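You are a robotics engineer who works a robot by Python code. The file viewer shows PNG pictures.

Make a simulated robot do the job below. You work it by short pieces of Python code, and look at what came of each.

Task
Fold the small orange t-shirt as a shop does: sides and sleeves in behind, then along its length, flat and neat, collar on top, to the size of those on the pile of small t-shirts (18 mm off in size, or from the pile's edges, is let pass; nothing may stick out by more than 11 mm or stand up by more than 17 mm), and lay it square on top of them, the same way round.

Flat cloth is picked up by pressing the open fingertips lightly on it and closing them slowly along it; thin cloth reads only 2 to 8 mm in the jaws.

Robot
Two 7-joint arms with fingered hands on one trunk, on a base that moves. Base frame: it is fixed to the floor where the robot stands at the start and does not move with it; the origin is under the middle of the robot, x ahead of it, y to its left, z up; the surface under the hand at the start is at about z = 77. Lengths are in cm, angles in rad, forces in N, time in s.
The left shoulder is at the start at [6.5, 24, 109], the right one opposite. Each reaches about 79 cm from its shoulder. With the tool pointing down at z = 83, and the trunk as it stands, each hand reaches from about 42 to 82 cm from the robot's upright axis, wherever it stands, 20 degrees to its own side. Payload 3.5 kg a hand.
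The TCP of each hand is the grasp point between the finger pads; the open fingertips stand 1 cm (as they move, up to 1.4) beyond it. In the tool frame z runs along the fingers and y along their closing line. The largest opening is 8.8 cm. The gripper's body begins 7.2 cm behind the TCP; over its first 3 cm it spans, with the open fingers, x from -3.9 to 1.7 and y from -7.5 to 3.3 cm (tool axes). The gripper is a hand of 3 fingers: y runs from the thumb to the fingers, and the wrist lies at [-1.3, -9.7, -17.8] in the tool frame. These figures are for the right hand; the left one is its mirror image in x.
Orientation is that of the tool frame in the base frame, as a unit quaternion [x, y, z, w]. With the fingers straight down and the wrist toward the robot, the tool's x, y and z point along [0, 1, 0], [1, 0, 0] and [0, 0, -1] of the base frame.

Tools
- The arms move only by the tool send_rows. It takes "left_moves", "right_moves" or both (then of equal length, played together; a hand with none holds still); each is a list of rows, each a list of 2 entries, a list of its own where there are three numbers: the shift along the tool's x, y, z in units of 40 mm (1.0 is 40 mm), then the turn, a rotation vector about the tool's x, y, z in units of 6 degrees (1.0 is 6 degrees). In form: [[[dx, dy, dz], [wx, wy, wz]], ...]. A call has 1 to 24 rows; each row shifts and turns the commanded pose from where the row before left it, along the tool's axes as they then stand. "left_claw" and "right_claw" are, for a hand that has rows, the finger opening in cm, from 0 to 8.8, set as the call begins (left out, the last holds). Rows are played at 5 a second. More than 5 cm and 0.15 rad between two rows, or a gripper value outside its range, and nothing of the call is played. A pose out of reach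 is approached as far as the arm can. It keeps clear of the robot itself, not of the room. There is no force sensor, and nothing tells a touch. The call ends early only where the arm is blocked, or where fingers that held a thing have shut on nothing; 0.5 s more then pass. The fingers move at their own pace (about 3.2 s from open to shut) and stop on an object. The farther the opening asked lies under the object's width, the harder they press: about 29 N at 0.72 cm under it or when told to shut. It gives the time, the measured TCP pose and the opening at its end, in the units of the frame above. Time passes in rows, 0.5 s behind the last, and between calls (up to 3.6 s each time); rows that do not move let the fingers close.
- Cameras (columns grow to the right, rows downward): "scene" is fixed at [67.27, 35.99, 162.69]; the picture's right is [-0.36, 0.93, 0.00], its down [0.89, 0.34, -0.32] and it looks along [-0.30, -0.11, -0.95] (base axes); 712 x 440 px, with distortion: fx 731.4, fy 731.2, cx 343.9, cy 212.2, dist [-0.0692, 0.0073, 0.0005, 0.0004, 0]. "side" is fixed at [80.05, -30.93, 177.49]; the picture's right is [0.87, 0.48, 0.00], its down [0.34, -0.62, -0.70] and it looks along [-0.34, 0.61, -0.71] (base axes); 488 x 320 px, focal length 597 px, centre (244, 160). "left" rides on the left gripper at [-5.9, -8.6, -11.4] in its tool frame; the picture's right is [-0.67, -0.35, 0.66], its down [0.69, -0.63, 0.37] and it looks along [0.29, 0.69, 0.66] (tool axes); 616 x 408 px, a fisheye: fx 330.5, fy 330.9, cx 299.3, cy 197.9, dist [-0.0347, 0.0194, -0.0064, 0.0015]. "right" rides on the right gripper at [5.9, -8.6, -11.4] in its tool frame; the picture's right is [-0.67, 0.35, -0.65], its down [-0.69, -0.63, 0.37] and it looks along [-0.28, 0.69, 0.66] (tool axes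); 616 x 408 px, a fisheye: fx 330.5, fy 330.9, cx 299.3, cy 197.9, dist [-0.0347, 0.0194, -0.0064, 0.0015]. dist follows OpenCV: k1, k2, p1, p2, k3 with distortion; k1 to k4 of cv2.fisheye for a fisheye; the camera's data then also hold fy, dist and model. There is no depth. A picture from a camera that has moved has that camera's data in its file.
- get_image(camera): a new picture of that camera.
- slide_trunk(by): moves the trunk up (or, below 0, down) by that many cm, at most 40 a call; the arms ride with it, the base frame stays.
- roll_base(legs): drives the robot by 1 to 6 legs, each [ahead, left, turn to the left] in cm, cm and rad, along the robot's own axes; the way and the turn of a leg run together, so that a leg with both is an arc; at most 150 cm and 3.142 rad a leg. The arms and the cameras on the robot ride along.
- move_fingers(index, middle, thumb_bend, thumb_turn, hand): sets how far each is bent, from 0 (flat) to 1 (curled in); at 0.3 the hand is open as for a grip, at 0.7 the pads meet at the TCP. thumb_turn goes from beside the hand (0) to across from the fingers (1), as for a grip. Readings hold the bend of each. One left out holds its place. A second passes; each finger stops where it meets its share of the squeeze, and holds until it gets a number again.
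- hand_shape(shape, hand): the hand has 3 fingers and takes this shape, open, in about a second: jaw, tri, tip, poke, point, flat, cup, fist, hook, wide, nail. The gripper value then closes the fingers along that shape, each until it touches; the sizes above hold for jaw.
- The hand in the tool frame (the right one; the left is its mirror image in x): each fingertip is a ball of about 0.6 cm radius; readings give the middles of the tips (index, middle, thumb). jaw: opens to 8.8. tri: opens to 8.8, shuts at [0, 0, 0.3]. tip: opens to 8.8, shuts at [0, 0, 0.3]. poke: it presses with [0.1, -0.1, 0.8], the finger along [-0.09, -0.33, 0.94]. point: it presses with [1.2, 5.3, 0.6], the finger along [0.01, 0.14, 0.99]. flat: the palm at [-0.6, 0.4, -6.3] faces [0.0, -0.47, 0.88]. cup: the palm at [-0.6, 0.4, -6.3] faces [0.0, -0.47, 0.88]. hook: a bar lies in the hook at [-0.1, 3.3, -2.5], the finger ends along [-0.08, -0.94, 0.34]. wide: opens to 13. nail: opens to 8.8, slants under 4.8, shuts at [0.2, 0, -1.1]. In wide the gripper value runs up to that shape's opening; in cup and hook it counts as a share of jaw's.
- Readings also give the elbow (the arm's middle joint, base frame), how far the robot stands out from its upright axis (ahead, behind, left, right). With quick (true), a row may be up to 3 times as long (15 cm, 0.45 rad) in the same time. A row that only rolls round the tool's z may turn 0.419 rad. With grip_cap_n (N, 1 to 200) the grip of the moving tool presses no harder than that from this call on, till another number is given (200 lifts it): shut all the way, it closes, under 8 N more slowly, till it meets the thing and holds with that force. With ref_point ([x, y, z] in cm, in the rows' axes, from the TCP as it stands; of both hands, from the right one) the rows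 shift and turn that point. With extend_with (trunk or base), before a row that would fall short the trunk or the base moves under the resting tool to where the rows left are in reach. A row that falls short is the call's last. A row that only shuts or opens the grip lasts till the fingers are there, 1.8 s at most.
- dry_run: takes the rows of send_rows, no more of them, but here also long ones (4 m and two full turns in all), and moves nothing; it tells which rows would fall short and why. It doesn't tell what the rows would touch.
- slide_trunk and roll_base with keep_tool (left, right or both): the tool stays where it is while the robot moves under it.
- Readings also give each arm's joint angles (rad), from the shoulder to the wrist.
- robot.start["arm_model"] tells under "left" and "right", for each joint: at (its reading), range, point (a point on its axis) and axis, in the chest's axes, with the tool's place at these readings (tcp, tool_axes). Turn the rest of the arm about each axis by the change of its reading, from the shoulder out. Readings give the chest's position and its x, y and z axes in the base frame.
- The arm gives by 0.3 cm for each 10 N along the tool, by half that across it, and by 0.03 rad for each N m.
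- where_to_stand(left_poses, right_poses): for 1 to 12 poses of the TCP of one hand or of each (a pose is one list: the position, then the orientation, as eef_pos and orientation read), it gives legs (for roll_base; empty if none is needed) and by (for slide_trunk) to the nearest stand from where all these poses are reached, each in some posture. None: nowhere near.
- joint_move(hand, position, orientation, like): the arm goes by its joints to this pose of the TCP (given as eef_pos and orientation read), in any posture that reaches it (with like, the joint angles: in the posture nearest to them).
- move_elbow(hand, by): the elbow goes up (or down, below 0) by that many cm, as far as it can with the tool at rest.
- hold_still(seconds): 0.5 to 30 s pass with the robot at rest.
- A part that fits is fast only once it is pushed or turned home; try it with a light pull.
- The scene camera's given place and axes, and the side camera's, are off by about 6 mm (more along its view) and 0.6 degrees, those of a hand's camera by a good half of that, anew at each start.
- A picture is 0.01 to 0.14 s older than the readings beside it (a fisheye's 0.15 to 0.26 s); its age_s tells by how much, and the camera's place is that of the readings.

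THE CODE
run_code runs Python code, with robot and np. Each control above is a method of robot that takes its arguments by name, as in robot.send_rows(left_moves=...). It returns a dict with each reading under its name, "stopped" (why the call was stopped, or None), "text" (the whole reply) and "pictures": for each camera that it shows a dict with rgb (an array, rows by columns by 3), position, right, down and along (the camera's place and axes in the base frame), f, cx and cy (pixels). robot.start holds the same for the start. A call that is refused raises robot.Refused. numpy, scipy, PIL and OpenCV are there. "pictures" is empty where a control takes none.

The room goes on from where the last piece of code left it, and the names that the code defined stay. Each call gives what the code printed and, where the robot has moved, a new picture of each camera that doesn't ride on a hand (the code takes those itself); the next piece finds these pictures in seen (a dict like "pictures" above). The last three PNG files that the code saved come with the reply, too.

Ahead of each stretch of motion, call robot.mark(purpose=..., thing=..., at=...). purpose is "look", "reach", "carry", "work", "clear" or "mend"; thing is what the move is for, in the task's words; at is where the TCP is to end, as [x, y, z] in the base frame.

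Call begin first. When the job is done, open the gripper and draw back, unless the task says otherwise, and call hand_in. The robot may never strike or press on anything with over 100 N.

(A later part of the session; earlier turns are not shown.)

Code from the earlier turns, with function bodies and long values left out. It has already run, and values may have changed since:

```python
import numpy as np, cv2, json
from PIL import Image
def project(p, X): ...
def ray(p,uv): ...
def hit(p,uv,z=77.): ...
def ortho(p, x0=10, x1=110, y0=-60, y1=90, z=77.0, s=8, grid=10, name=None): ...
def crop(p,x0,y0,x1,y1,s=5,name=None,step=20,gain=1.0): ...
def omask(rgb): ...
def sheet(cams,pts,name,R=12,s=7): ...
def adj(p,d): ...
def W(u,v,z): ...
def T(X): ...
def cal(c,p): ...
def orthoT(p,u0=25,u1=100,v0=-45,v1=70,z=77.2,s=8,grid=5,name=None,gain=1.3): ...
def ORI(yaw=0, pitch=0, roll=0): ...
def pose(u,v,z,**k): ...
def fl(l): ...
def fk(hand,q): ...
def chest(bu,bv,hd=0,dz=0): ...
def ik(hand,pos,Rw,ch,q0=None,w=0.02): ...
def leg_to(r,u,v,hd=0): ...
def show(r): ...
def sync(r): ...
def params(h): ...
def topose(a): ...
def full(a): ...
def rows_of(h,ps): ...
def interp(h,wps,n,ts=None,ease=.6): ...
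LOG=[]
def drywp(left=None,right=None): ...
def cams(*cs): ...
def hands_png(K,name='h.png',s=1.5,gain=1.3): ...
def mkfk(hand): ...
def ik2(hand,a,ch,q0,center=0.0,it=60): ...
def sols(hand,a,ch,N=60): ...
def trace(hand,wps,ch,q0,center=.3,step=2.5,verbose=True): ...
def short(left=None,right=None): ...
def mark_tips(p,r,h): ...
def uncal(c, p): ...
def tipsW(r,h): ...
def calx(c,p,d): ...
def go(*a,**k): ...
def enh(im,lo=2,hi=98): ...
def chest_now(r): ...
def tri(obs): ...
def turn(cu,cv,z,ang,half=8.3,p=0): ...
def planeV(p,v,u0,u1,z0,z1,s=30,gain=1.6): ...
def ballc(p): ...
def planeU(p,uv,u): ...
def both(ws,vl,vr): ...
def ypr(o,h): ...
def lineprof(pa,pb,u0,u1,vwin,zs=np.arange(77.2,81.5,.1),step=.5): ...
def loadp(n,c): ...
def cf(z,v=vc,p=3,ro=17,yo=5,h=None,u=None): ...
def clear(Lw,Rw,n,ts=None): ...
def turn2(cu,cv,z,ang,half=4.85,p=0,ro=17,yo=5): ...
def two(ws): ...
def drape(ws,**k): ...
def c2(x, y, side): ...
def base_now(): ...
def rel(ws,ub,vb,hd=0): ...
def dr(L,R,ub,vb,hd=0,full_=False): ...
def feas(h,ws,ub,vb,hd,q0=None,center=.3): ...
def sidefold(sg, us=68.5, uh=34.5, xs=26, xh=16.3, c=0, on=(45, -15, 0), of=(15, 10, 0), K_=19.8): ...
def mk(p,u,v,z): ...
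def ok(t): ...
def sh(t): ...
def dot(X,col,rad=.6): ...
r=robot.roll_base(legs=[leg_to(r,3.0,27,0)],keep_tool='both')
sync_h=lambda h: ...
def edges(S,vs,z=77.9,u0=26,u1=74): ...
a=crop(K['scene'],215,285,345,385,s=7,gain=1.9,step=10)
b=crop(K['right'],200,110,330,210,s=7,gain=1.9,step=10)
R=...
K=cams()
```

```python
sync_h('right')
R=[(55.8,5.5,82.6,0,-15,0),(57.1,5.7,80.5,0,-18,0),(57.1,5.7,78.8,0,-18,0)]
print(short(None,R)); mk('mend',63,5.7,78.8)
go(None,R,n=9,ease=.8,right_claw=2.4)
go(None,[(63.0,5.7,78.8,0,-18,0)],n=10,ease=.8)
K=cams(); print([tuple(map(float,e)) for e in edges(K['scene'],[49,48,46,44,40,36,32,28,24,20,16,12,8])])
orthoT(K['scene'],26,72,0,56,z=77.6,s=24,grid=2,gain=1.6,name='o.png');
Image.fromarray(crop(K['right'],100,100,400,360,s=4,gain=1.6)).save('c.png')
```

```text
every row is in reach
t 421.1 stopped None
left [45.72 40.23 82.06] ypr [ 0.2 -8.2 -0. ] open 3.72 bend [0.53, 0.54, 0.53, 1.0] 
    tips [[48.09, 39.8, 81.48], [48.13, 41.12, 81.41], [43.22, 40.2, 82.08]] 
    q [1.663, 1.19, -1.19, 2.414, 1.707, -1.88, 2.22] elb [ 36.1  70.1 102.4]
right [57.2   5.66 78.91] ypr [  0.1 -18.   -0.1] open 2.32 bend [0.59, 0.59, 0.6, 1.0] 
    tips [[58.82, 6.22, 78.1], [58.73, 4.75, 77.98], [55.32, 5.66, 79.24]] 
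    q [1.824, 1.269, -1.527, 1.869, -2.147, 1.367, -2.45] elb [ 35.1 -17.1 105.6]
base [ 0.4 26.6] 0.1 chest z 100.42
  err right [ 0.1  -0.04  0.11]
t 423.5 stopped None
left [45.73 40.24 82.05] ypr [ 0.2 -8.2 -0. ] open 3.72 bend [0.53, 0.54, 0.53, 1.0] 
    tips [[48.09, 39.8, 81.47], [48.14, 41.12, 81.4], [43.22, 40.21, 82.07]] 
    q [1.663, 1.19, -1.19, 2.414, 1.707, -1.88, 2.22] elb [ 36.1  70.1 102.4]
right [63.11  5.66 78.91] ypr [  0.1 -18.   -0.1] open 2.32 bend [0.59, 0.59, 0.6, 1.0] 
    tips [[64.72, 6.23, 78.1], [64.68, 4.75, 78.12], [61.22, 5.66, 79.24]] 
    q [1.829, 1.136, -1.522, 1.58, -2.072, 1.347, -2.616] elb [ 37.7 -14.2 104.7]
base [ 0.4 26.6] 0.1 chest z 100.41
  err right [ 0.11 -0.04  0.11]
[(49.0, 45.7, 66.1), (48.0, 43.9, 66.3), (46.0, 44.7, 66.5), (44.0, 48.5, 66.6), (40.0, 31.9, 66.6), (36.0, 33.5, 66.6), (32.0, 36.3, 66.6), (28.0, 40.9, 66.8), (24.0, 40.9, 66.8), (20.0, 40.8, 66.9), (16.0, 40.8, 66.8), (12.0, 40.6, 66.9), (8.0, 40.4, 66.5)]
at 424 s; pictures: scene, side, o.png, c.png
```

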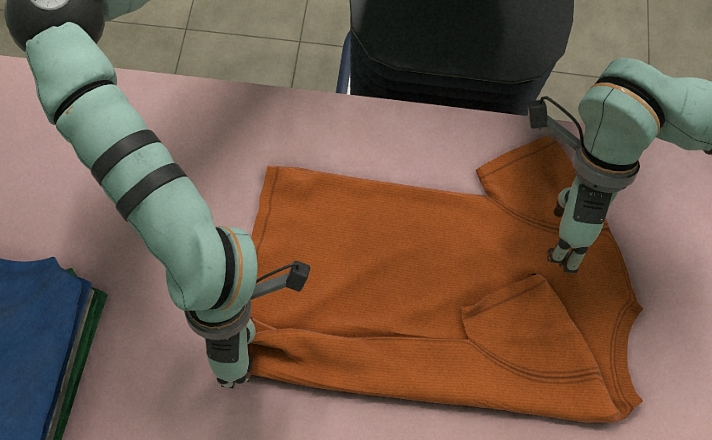

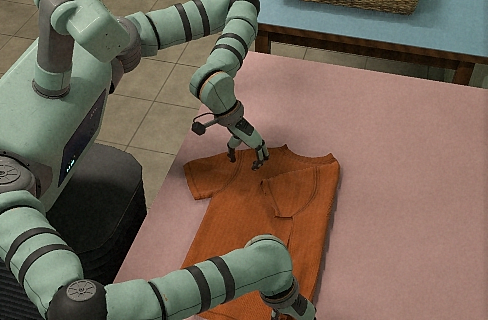

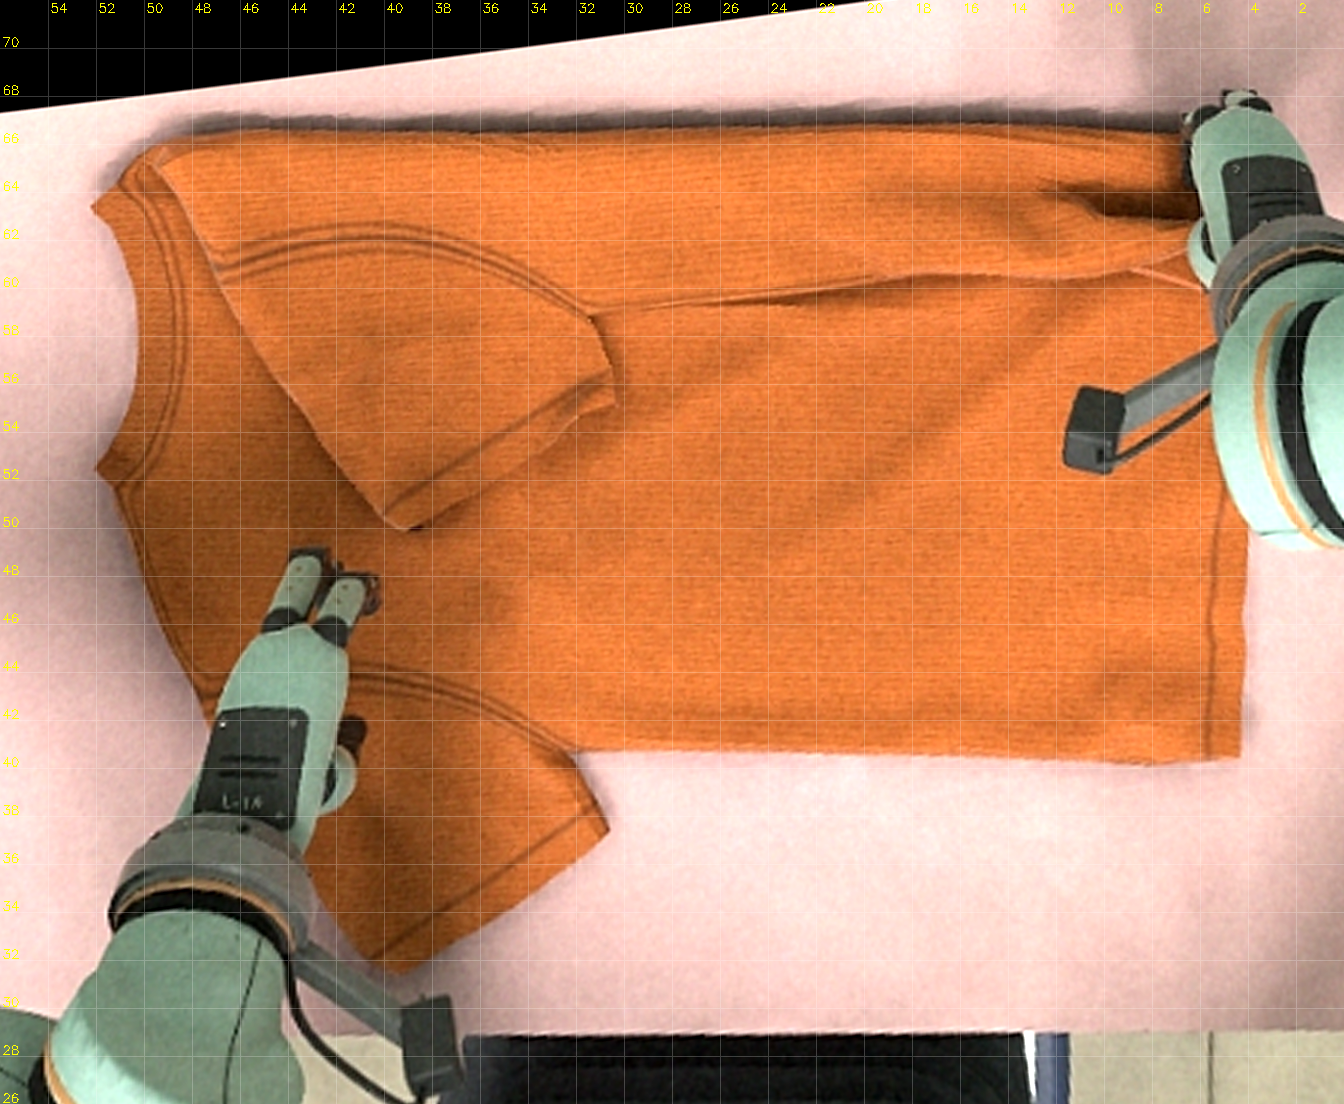

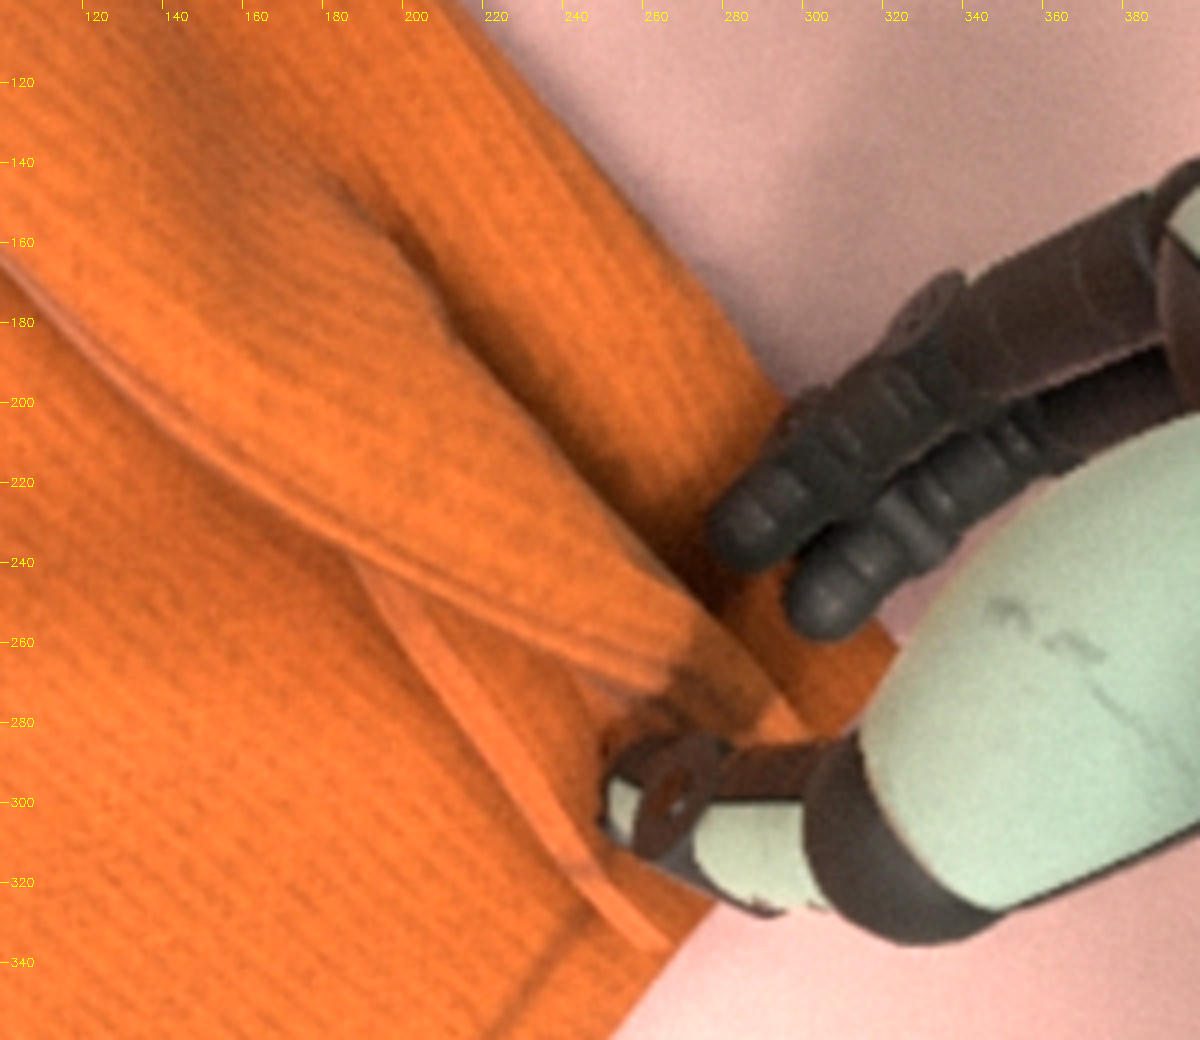

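```python
go(None,[(62.9,5.7,78.42,0,-4,0)],n=4,ease=.6)
go(None,[(61.0,5.7,78.28,0,-.5,0)],n=7,ease=0,hold=1,right_claw=6.2)
K=cams('right','scene'); Image.fromarray(crop(K['right'],100,100,400,360,s=4,gain=1.6)).save('c.png')
orthoT(K['scene'],36,72,0,36,z=77.6,s=24,grid=2,gain=1.6,name='o.png');
```

```text
t 424.9 stopped None
left [45.72 40.25 82.06] ypr [ 0.2 -8.2 -0. ] open 3.72 bend [0.53, 0.54, 0.53, 1.0] 
    tips [[48.08, 39.82, 81.48], [48.13, 41.14, 81.41], [43.22, 40.22, 82.08]] 
    q [1.663, 1.19, -1.19, 2.414, 1.707, -1.878, 2.218] elb [ 36.1  70.1 102.4]
right [62.97  5.68 78.51] ypr [-0.3 -3.6 -0.2] open 2.36 bend [0.58, 0.59, 0.59, 1.0] 
    tips [[64.84, 6.18, 77.98], [64.77, 4.75, 78.17], [61.06, 5.69, 78.36]] 
    q [1.773, 1.23, -1.515, 1.819, -2.388, 1.211, -2.281] elb [ 35.8 -16.6 104.3]
base [ 0.4 26.6] 0.1 chest z 100.42
  err right [ 0.07 -0.02  0.09]
t 427.0 stopped None
left [45.73 40.23 82.06] ypr [ 0.2 -8.2 -0. ] open 3.72 bend [0.53, 0.54, 0.53, 1.0] 
    tips [[48.1, 39.79, 81.48], [48.14, 41.11, 81.41], [43.23, 40.2, 82.08]] 
    q [1.663, 1.19, -1.19, 2.414, 1.707, -1.88, 2.22] elb [ 36.1  70.1 102.4]
right [61.09  5.61 78.35] ypr [-0.3 -0.4 -0.2] open 4.18 bend [0.52, 0.48, 0.52, 1.0] 
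    tips [[63.72, 6.19, 77.89], [64.06, 4.71, 78.02], [58.55, 5.62, 78.2]] 
    q [1.751, 1.283, -1.517, 1.948, -2.512, 1.222, -2.168] elb [ 34.7 -17.9 104.3]
base [ 0.4 26.6] 0.1 chest z 100.41
  err right [ 0.09 -0.09  0.07]
at 427 s; pictures: scene, side, c.png, o.png
```

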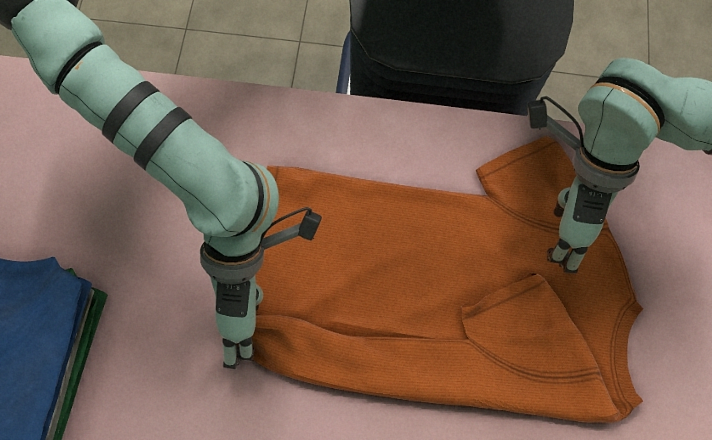

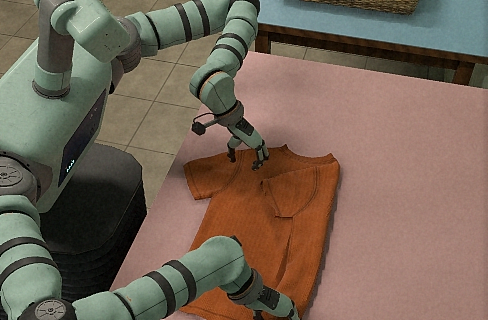

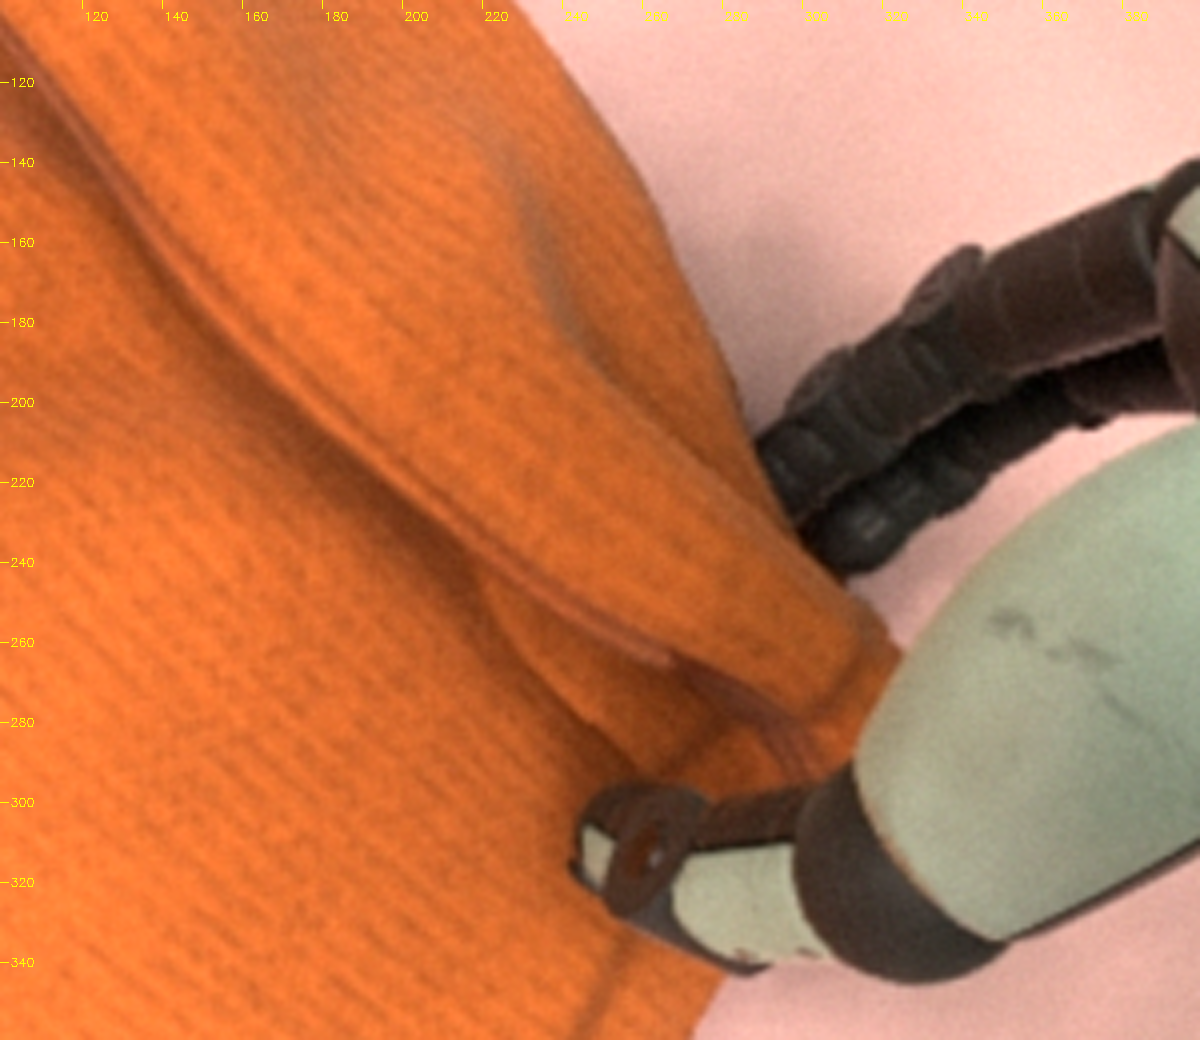

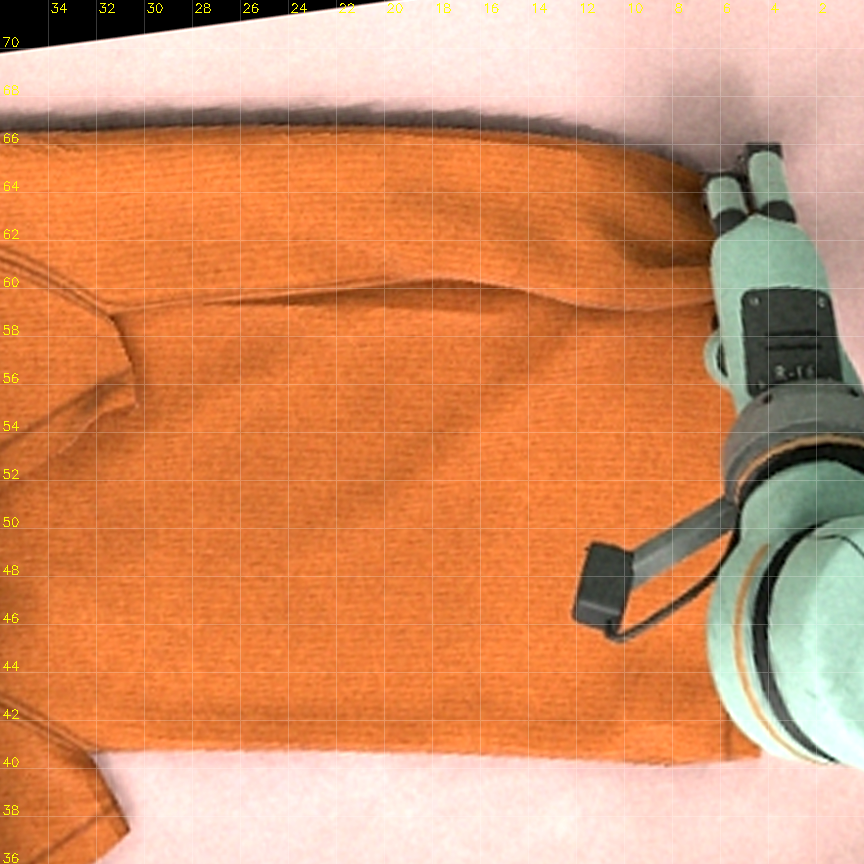

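```python
mk('mend',63.4,5.6,78.3)
go(None,[(61.3,5.7,78.3,0,2,0),(63.5,5.7,78.3,0,2,0)],n=6,ease=.7,right_claw=4.2)
mk('clear',58,5.5,87)
go([(45.7,40.2,84,0,-6,0),(48,39.5,88,0,0,0)],[(63.6,5.6,82,0,1,0),(56,5.8,88,0,0,0)],n=9,ease=.7,ts=[0,.4,1])
K=cams(); print([tuple(map(float,e)) for e in edges(K['scene'],[49,48,46,44,40,36,32,28,24,20,16,12,8,5])])
orthoT(K['scene'],26,72,0,56,z=77.6,s=24,grid=2,gain=1.6,name='o.png');
Image.fromarray(crop(K['right'],100,40,400,300,s=4,gain=1.6)).save('c.png')
```

```text
t 428.9 stopped None
left [45.73 40.23 82.06] ypr [ 0.2 -8.2 -0. ] open 3.72 bend [0.53, 0.54, 0.53, 1.0] 
    tips [[48.1, 39.79, 81.48], [48.14, 41.11, 81.41], [43.23, 40.2, 82.08]] 
    q [1.663, 1.19, -1.19, 2.414, 1.707, -1.88, 2.22] elb [ 36.1  70.1 102.4]
right [63.61  5.67 78.37] ypr [-0.3  2.1 -0.1] open 4.2 bend [0.51, 0.51, 0.5, 1.0] 
    tips [[66.33, 6.12, 78.2], [66.35, 4.81, 78.13], [60.96, 5.58, 78.12]] 
    q [1.74, 1.244, -1.508, 1.868, -2.531, 1.18, -2.169] elb [ 35.5 -17.2 103.7]
base [ 0.4 26.6] 0.1 chest z 100.41
  err right [ 0.11 -0.03  0.07]
t 431.1 stopped None
left [47.98 39.45 88.05] ypr [ 0.3 -0.2  0.1] open 3.72 bend [0.53, 0.54, 0.53, 1.0] 
    tips [[50.4, 39.02, 87.8], [50.45, 40.34, 87.74], [45.49, 39.42, 87.72]] 
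    q [1.808, 1.199, -1.154, 2.396, 1.772, -1.943, 2.243] elb [ 36.2  69.4 105.8]
right [56.05  5.72 88.03] ypr [-0.2  0.3 -0.4] open 4.2 bend [0.51, 0.51, 0.5, 1.0] 
    tips [[58.77, 6.18, 87.77], [58.78, 4.87, 87.71], [53.4, 5.63, 87.87]] 
    q [1.944, 1.45, -1.449, 2.166, -2.377, 1.428, -2.264] elb [ 30.9 -19.8 109.1]
base [ 0.4 26.6] 0.1 chest z 100.41
  err left [-0.02 -0.05  0.05]
  err right [ 0.05 -0.08  0.03]
[(49.0, 45.7, 66.1), (48.0, 43.9, 66.2), (46.0, 46.4, 66.5), (44.0, 45.2, 66.6), (40.0, 31.9, 66.5), (36.0, 33.5, 66.4), (32.0, 36.3, 66.7), (28.0, 41.0, 66.8), (24.0, 41.0, 66.9), (20.0, 40.9, 66.8), (16.0, 40.8, 66.8), (12.0, 40.6, 66.9), (8.0, 40.4, 66.6), (5.0, 40.7, 66.3)]
at 431 s; pictures: scene, side, o.png, c.png
```

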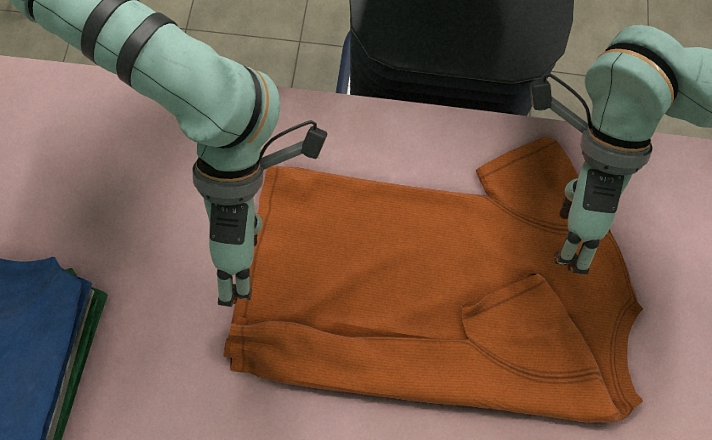

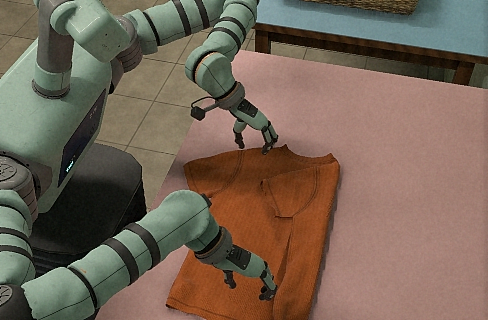

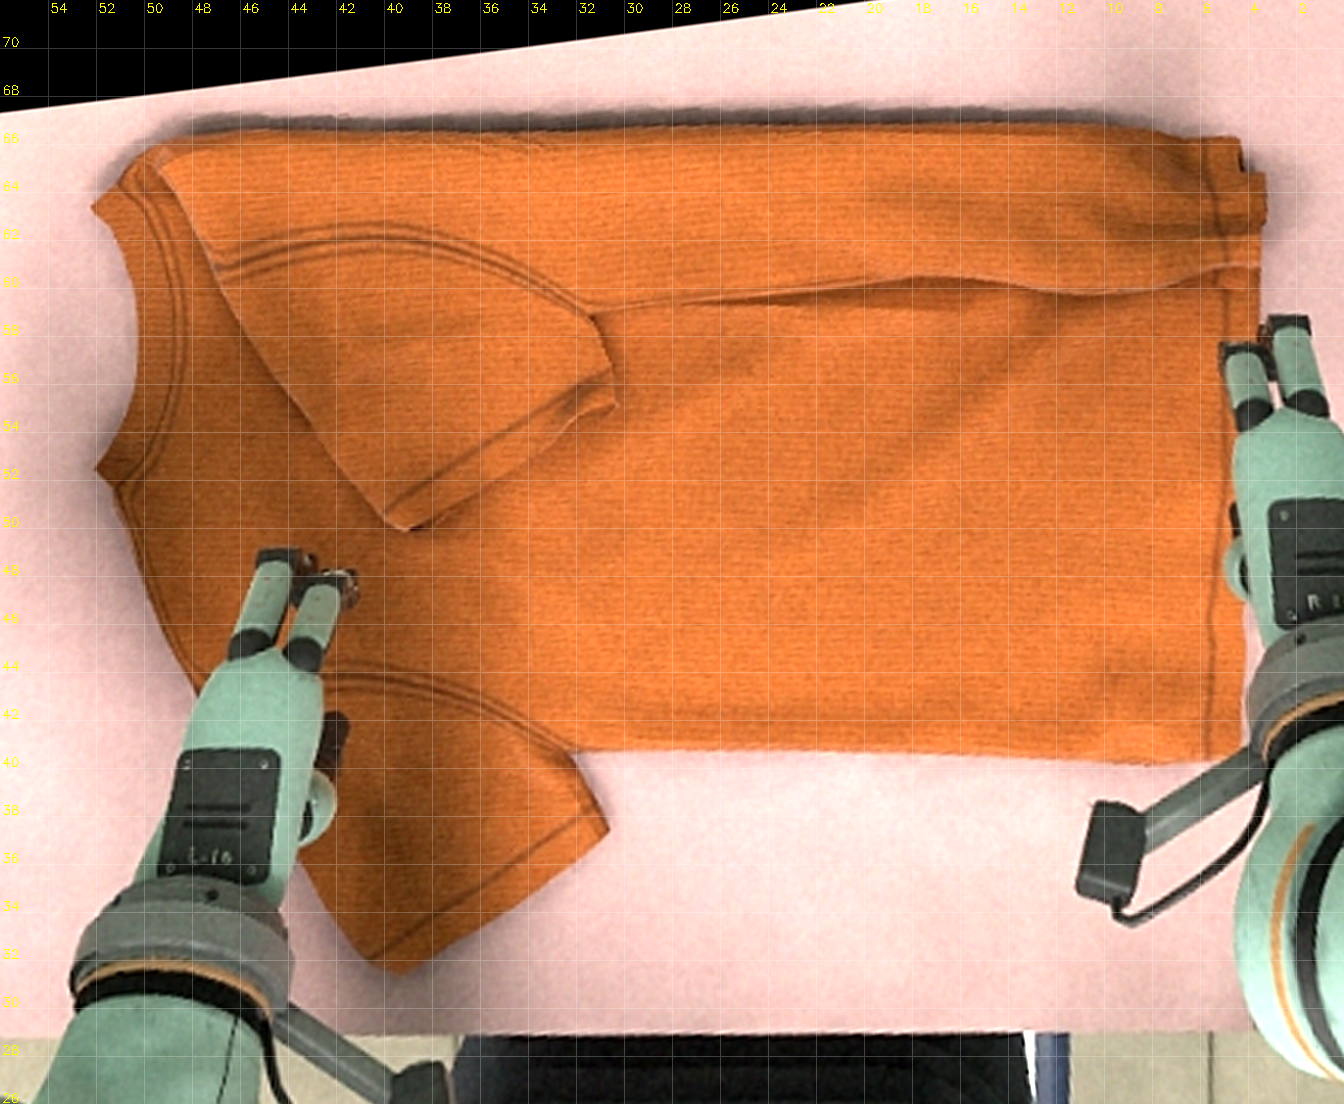

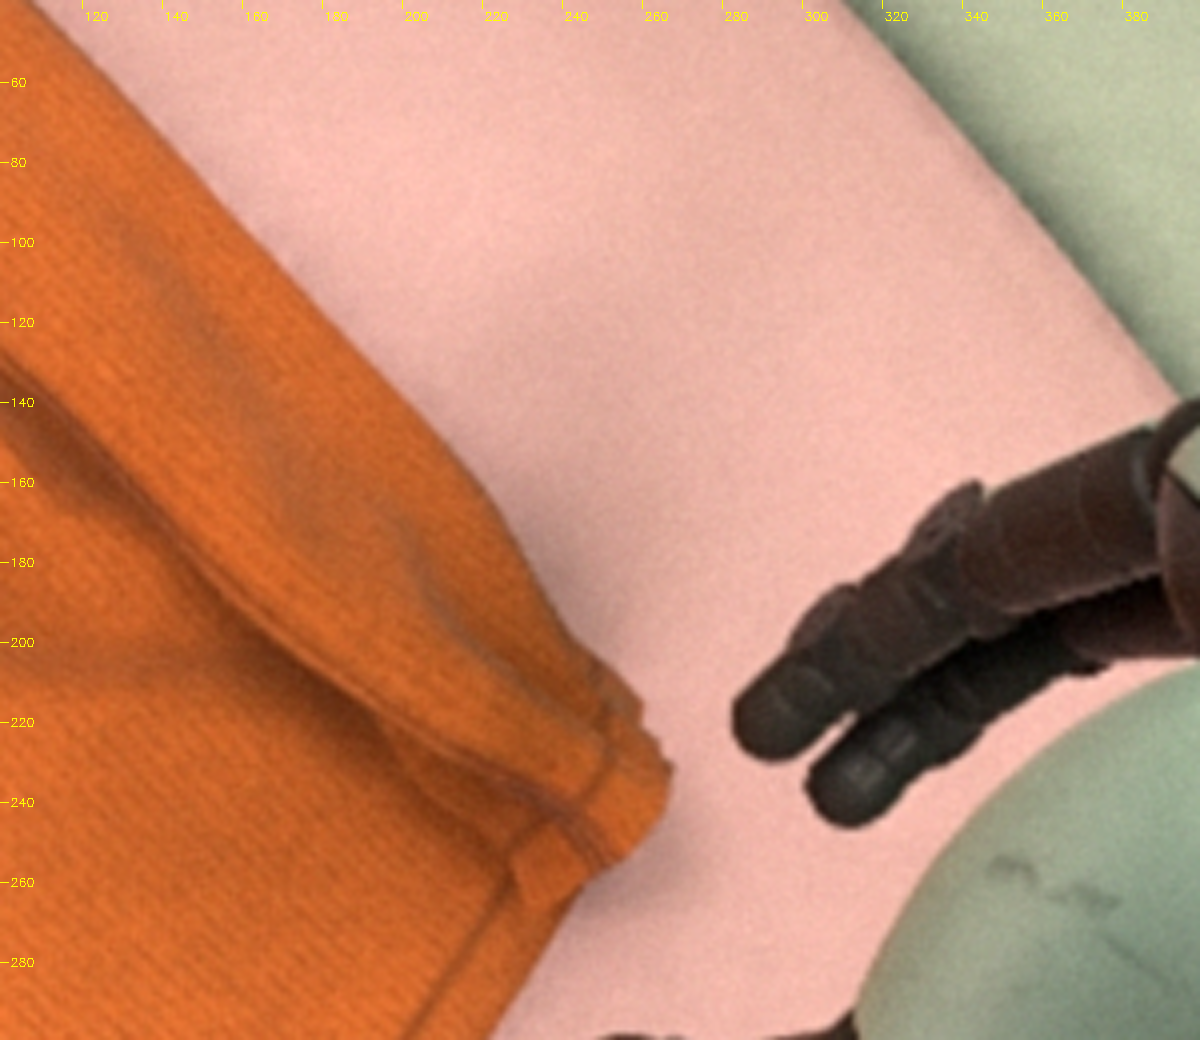

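```python
mk('reach',34.5,39.2,78.1)
r=robot.roll_base(legs=[leg_to(r,-14,25.5,0)]); LOG.append(r); sync(r); show(r)
L=[(34.5,39.2,81.5,0,0,0)]; R=[(41.6,6.6,81.5,0,0,0)]
print(short(L+[(34.5,39.2,78)],R+[(41.6,6.6,78)]))
go(L,R,n=7,ease=.8,left_claw=3.0,right_claw=3.0)
K=cams(); hands_png(K,gain=1.4)
a=orthoT(K['left'],26,48,28,50,z=77.7,s=34,grid=1,gain=1.5); b=orthoT(K['right'],32,54,0,22,z=77.7,s=34,grid=1,gain=1.5)
Image.fromarray(np.hstack([a,b])).save('o.png')
```

```text
t 432.8 stopped None
left [33.51 38.28 88.14] ypr [ 0.1 -0.1  0.1] open 3.72 bend [0.53, 0.54, 0.53, 1.0] 
    tips [[35.93, 37.85, 87.9], [35.99, 39.17, 87.84], [31.03, 38.26, 87.8]] 
    q [1.808, 1.199, -1.154, 2.398, 1.772, -1.943, 2.244] elb [ 21.9  68.3 105.8]
right [41.58  4.55 88.14] ypr [-0.3  0.4 -0.3] open 4.2 bend [0.51, 0.51, 0.5, 1.0] 
    tips [[44.29, 5.0, 87.89], [44.31, 3.69, 87.82], [38.92, 4.46, 87.97]] 
    q [1.946, 1.45, -1.449, 2.164, -2.377, 1.428, -2.264] elb [ 16.6 -20.9 109.1]
base [-14.5  25.7] -0.2 chest z 100.44
every row is in reach
t 434.7 stopped None
left [34.58 39.23 81.45] ypr [ 0.1 -0.2  0.1] open 2.94 bend [0.56, 0.56, 0.56, 1.0] 
    tips [[36.73, 38.69, 81.02], [36.65, 40.14, 81.17], [32.44, 39.3, 81.27]] 
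    q [1.614, 1.175, -1.204, 2.391, 1.501, -1.864, 2.203] elb [ 21.9  69.  101.1]
right [41.75  6.64 81.37] ypr [-0.   0.2 -0. ] open 2.92 bend [0.57, 0.56, 0.57, 1.0] 
    tips [[43.68, 7.15, 80.95], [43.83, 5.71, 81.13], [39.56, 6.68, 81.15]] 
    q [1.815, 1.34, -1.497, 2.168, -2.559, 1.377, -2.1] elb [ 19.1 -19.7 106.1]
base [-14.4  25.7] -0.2 chest z 100.41
  err left [ 0.08  0.03 -0.05]
  err right [ 0.15  0.04 -0.13]
at 435 s; pictures: scene, side, h.png, o.png
```

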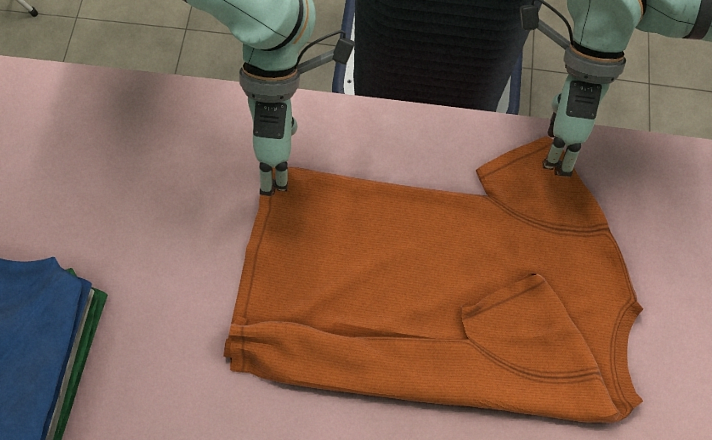

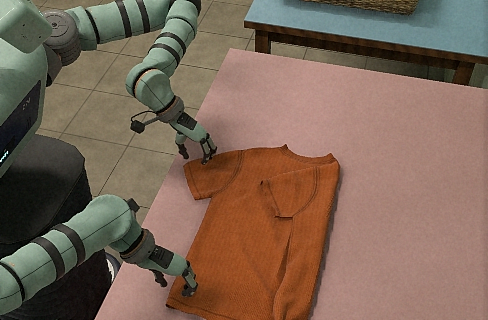

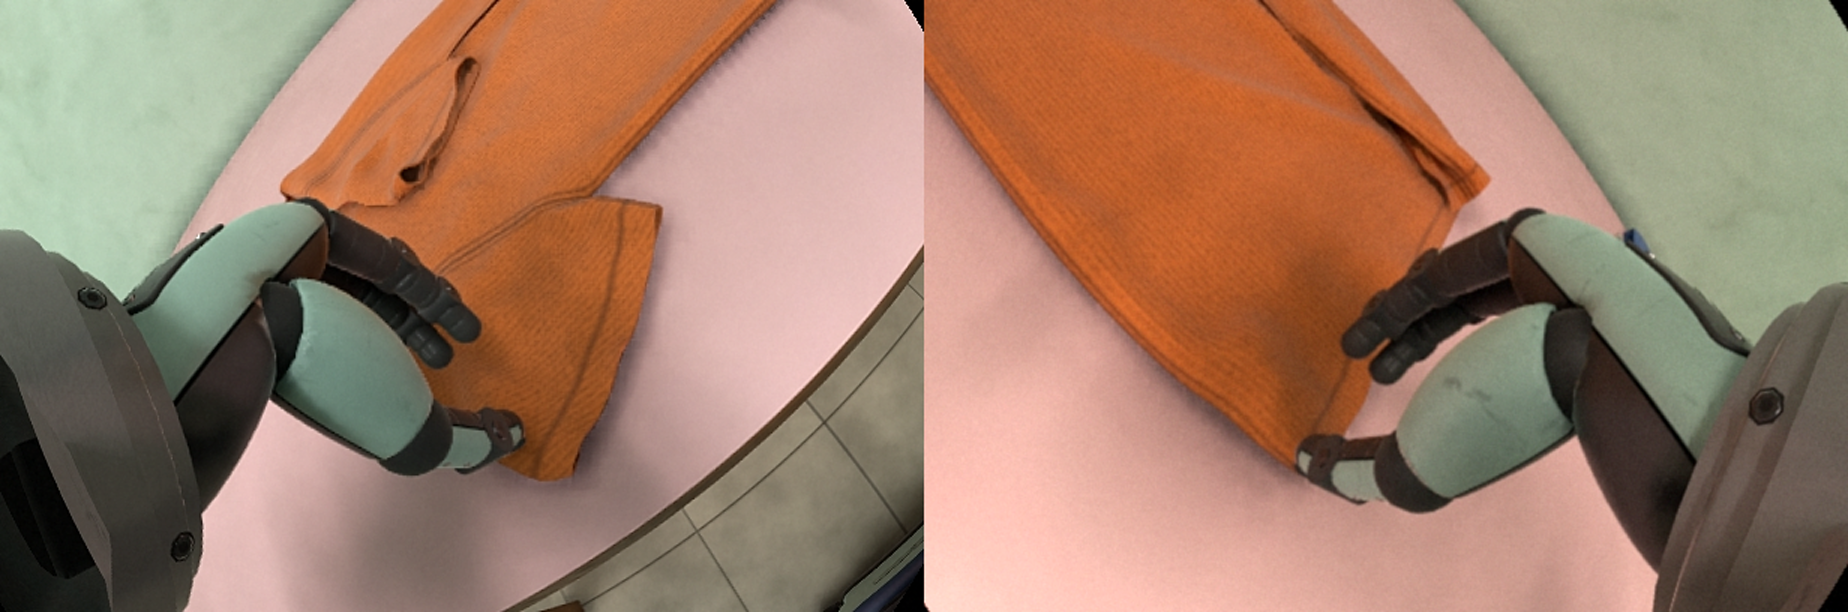

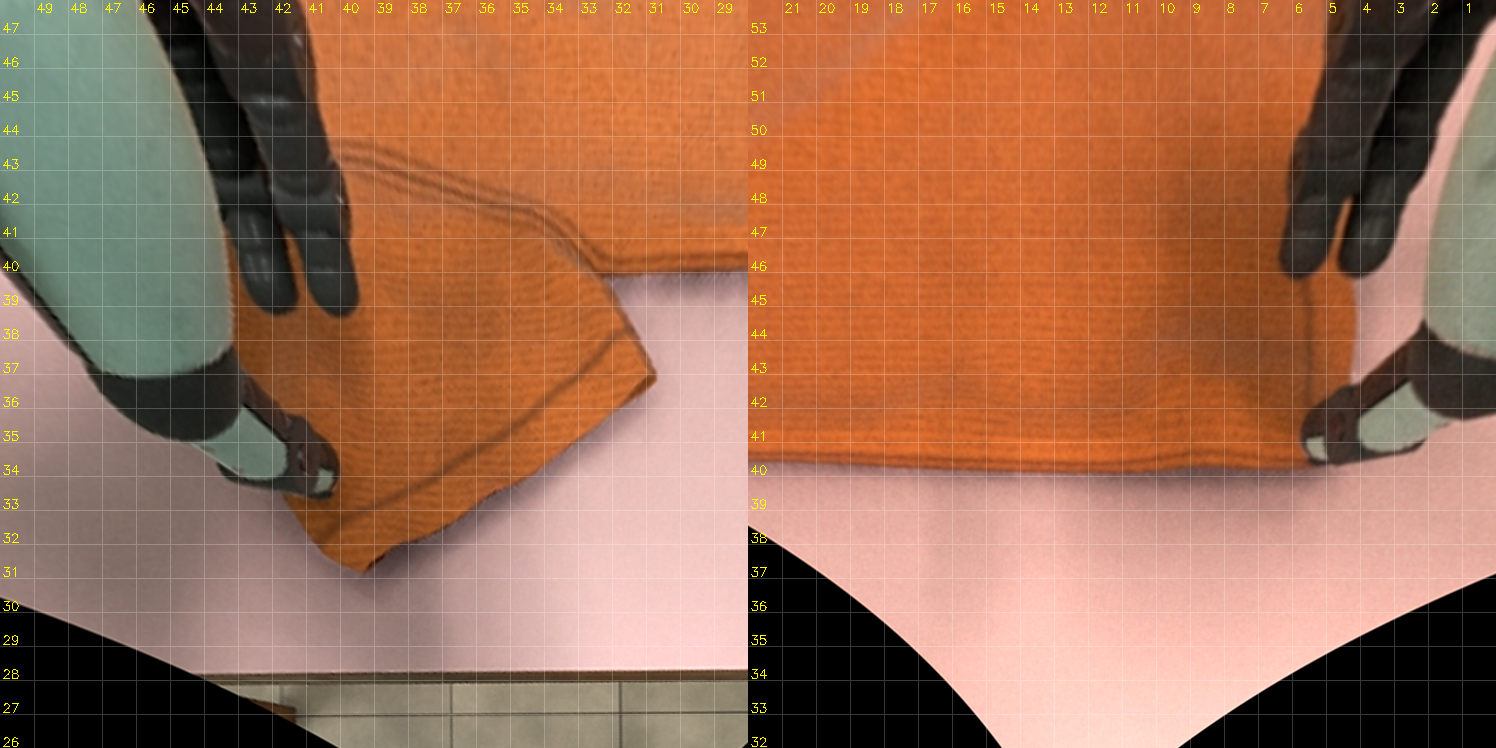

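```python
sync(r)
go([(34.35,39.3,77.98,0,0,0)],[(41.55,6.5,77.92,0,2.5,0)],n=6,ease=.9)
go([(35.8,39.3,78.0,0,0,0)],[(43.0,6.5,77.97,0,2,0)],n=6,ease=0,hold=4,left_claw=0,right_claw=0)
K=cams('left','right','scene')
a=crop(K['left'],220,150,440,360,s=4,gain=1.7); b=crop(K['right'],170,150,390,360,s=4,gain=1.7)
Image.fromarray(np.hstack([a,b])).save('c.png')
```

```text
t 436.4 stopped None
left [34.39 39.31 78.16] ypr [-0.3  0.3 -0.2] open 3.0 bend [0.56, 0.56, 0.56, 1.0] 
    tips [[36.54, 38.75, 77.75], [36.46, 40.2, 77.9], [32.25, 39.39, 77.96]] 
    q [1.518, 1.15, -1.237, 2.388, 1.353, -1.827, 2.197] elb [21.6 69.2 98.7]
right [41.5   6.48 78.1 ] ypr [ 0.1  2.3 -0.1] open 2.96 bend [0.57, 0.56, 0.57, 1.0] 
    tips [[43.6, 6.99, 77.72], [43.59, 5.56, 77.93], [39.32, 6.52, 77.8]] 
    q [1.731, 1.319, -1.527, 2.187, -2.712, 1.344, -2.002] elb [ 19.4 -19.8 104.3]
base [-14.4  25.7] -0.2 chest z 100.45
  err left [0.04 0.01 0.18]
  err right [-0.05 -0.02  0.18]
t 438.8 stopped None
left [35.76 39.27 78.19] ypr [-0.3  0.1 -0.2] open 0.0 bend [0.7, 0.72, 0.7, 1.0] 
    tips [[35.86, 38.66, 77.91], [35.71, 40.16, 77.86], [34.96, 39.29, 77.89]] 
    q [1.518, 1.143, -1.223, 2.337, 1.349, -1.794, 2.143] elb [21.8 69.  98.6]
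right [42.87  6.51 78.14] ypr [ 0.2  1.8 -0.2] open 0.0 bend [0.71, 0.71, 0.7, 1.0] 
    tips [[42.89, 6.97, 77.9], [43.06, 5.57, 77.83], [42.05, 6.32, 77.79]] 
    q [1.738, 1.297, -1.52, 2.126, -2.672, 1.323, -2.035] elb [ 19.9 -19.3 104.1]
base [-14.5  25.7] -0.2 chest z 100.42
  err left [-0.04 -0.03  0.19]
  err right [-0.13  0.01  0.17]
at 439 s; pictures: scene, side, c.png
```

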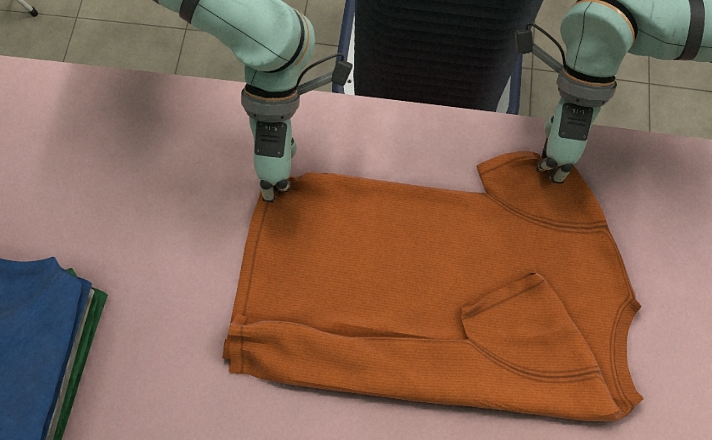

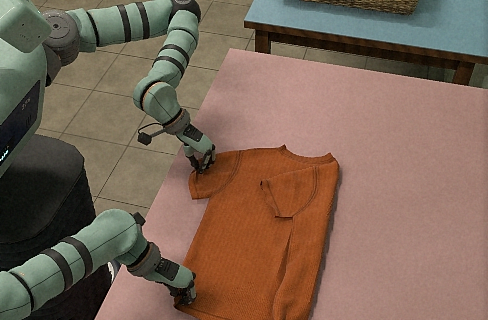

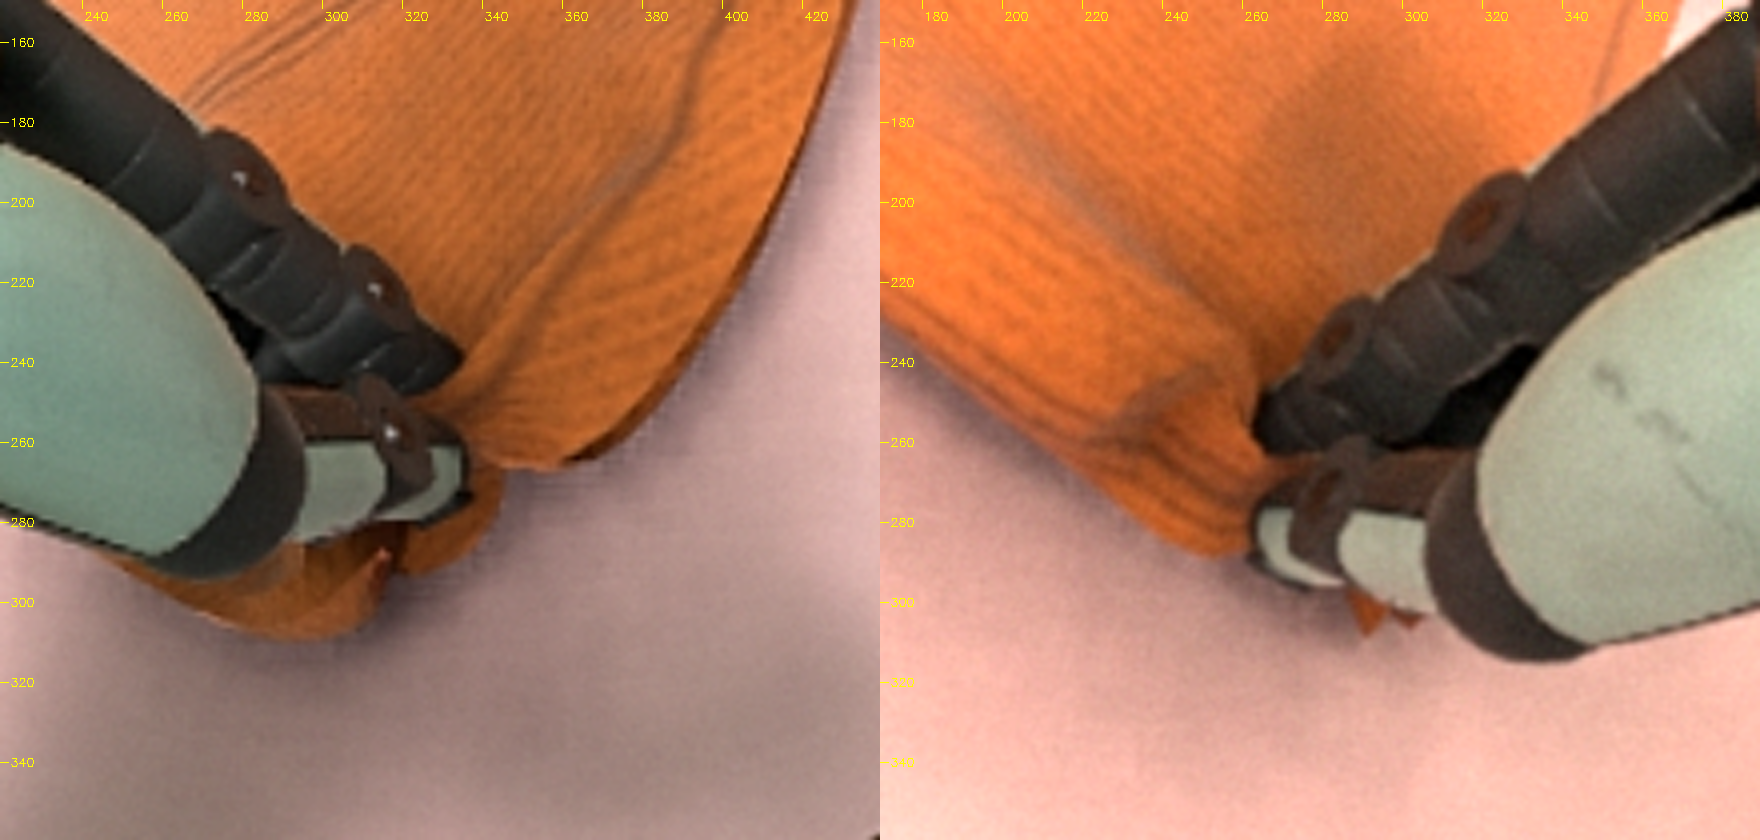

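```python
L=[(37,39.3,80.2,0,0,0),(42,39.4,85,0,0,0),(47.3,39.5,88.3,0,0,0),(51.5,39.6,85,0,0,0),(55,39.6,81.2,0,0,0)]
R=[(43.4,6.5,79.0,0,1,0),(45.4,6.4,80.7,0,0,0),(47.6,6.3,81.7,0,0,0),(49.3,6.3,80.8,0,0,0),(50.6,6.3,79.6,0,0,0)]
print(short(L,R)); mk('work',56.5,39.6,80.2)
go(L,R,n=20,ease=.6)
K=cams(); hands_png(K,gain=1.4); print([tuple(map(float,e)) for e in edges(K['scene'],[49,48,46,44,40,36,32,28,24,20,16,12,8])])
a=orthoT(K['scene'],36,72,0,56,z=77.9,s=24,grid=2,gain=1.6); b=orthoT(K['side'],36,72,0,56,z=77.9,s=24,grid=2,gain=1.6)
Image.fromarray(np.vstack([a,b])).save('o.png')
```

```text
every row is in reach
t 443.4 stopped None
left [54.96 39.59 81.18] ypr [-0.3  0.1 -0.2] open 0.0 bend [0.71, 0.72, 0.7, 1.0] 
    tips [[55.06, 38.99, 80.9], [54.91, 40.48, 80.85], [54.15, 39.74, 80.88]] 
    q [1.607, 0.901, -1.096, 1.529, 1.37, -1.496, 1.463] elb [26.  62.8 98. ]
right [50.51  6.33 79.64] ypr [0.1 0.  0.2] open 0.0 bend [0.71, 0.71, 0.7, 1.0] 
    tips [[50.52, 6.79, 79.4], [50.69, 5.39, 79.32], [49.67, 6.14, 79.32]] 
    q [1.777, 1.182, -1.484, 1.787, -2.449, 1.22, -2.255] elb [ 22.4 -16.7 104. ]
base [-14.4  25.7] -0.2 chest z 100.41
  err left [-0.04 -0.01 -0.02]
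  err right [-0.09  0.03  0.04]
[(49.0, 46.7, 65.9), (48.0, 47.4, 66.1), (46.0, 51.3, 66.3), (44.0, 56.1, 66.5), (40.0, 46.1, 66.5), (36.0, 45.9, 66.6), (32.0, 45.8, 66.7), (28.0, 45.8, 66.8), (24.0, 45.8, 66.9), (20.0, 45.7, 66.9), (16.0, 45.9, 66.8), (12.0, 46.2, 66.8), (8.0, 46.3, 66.7)]
at 443 s; pictures: scene, side, h.png, o.png
```

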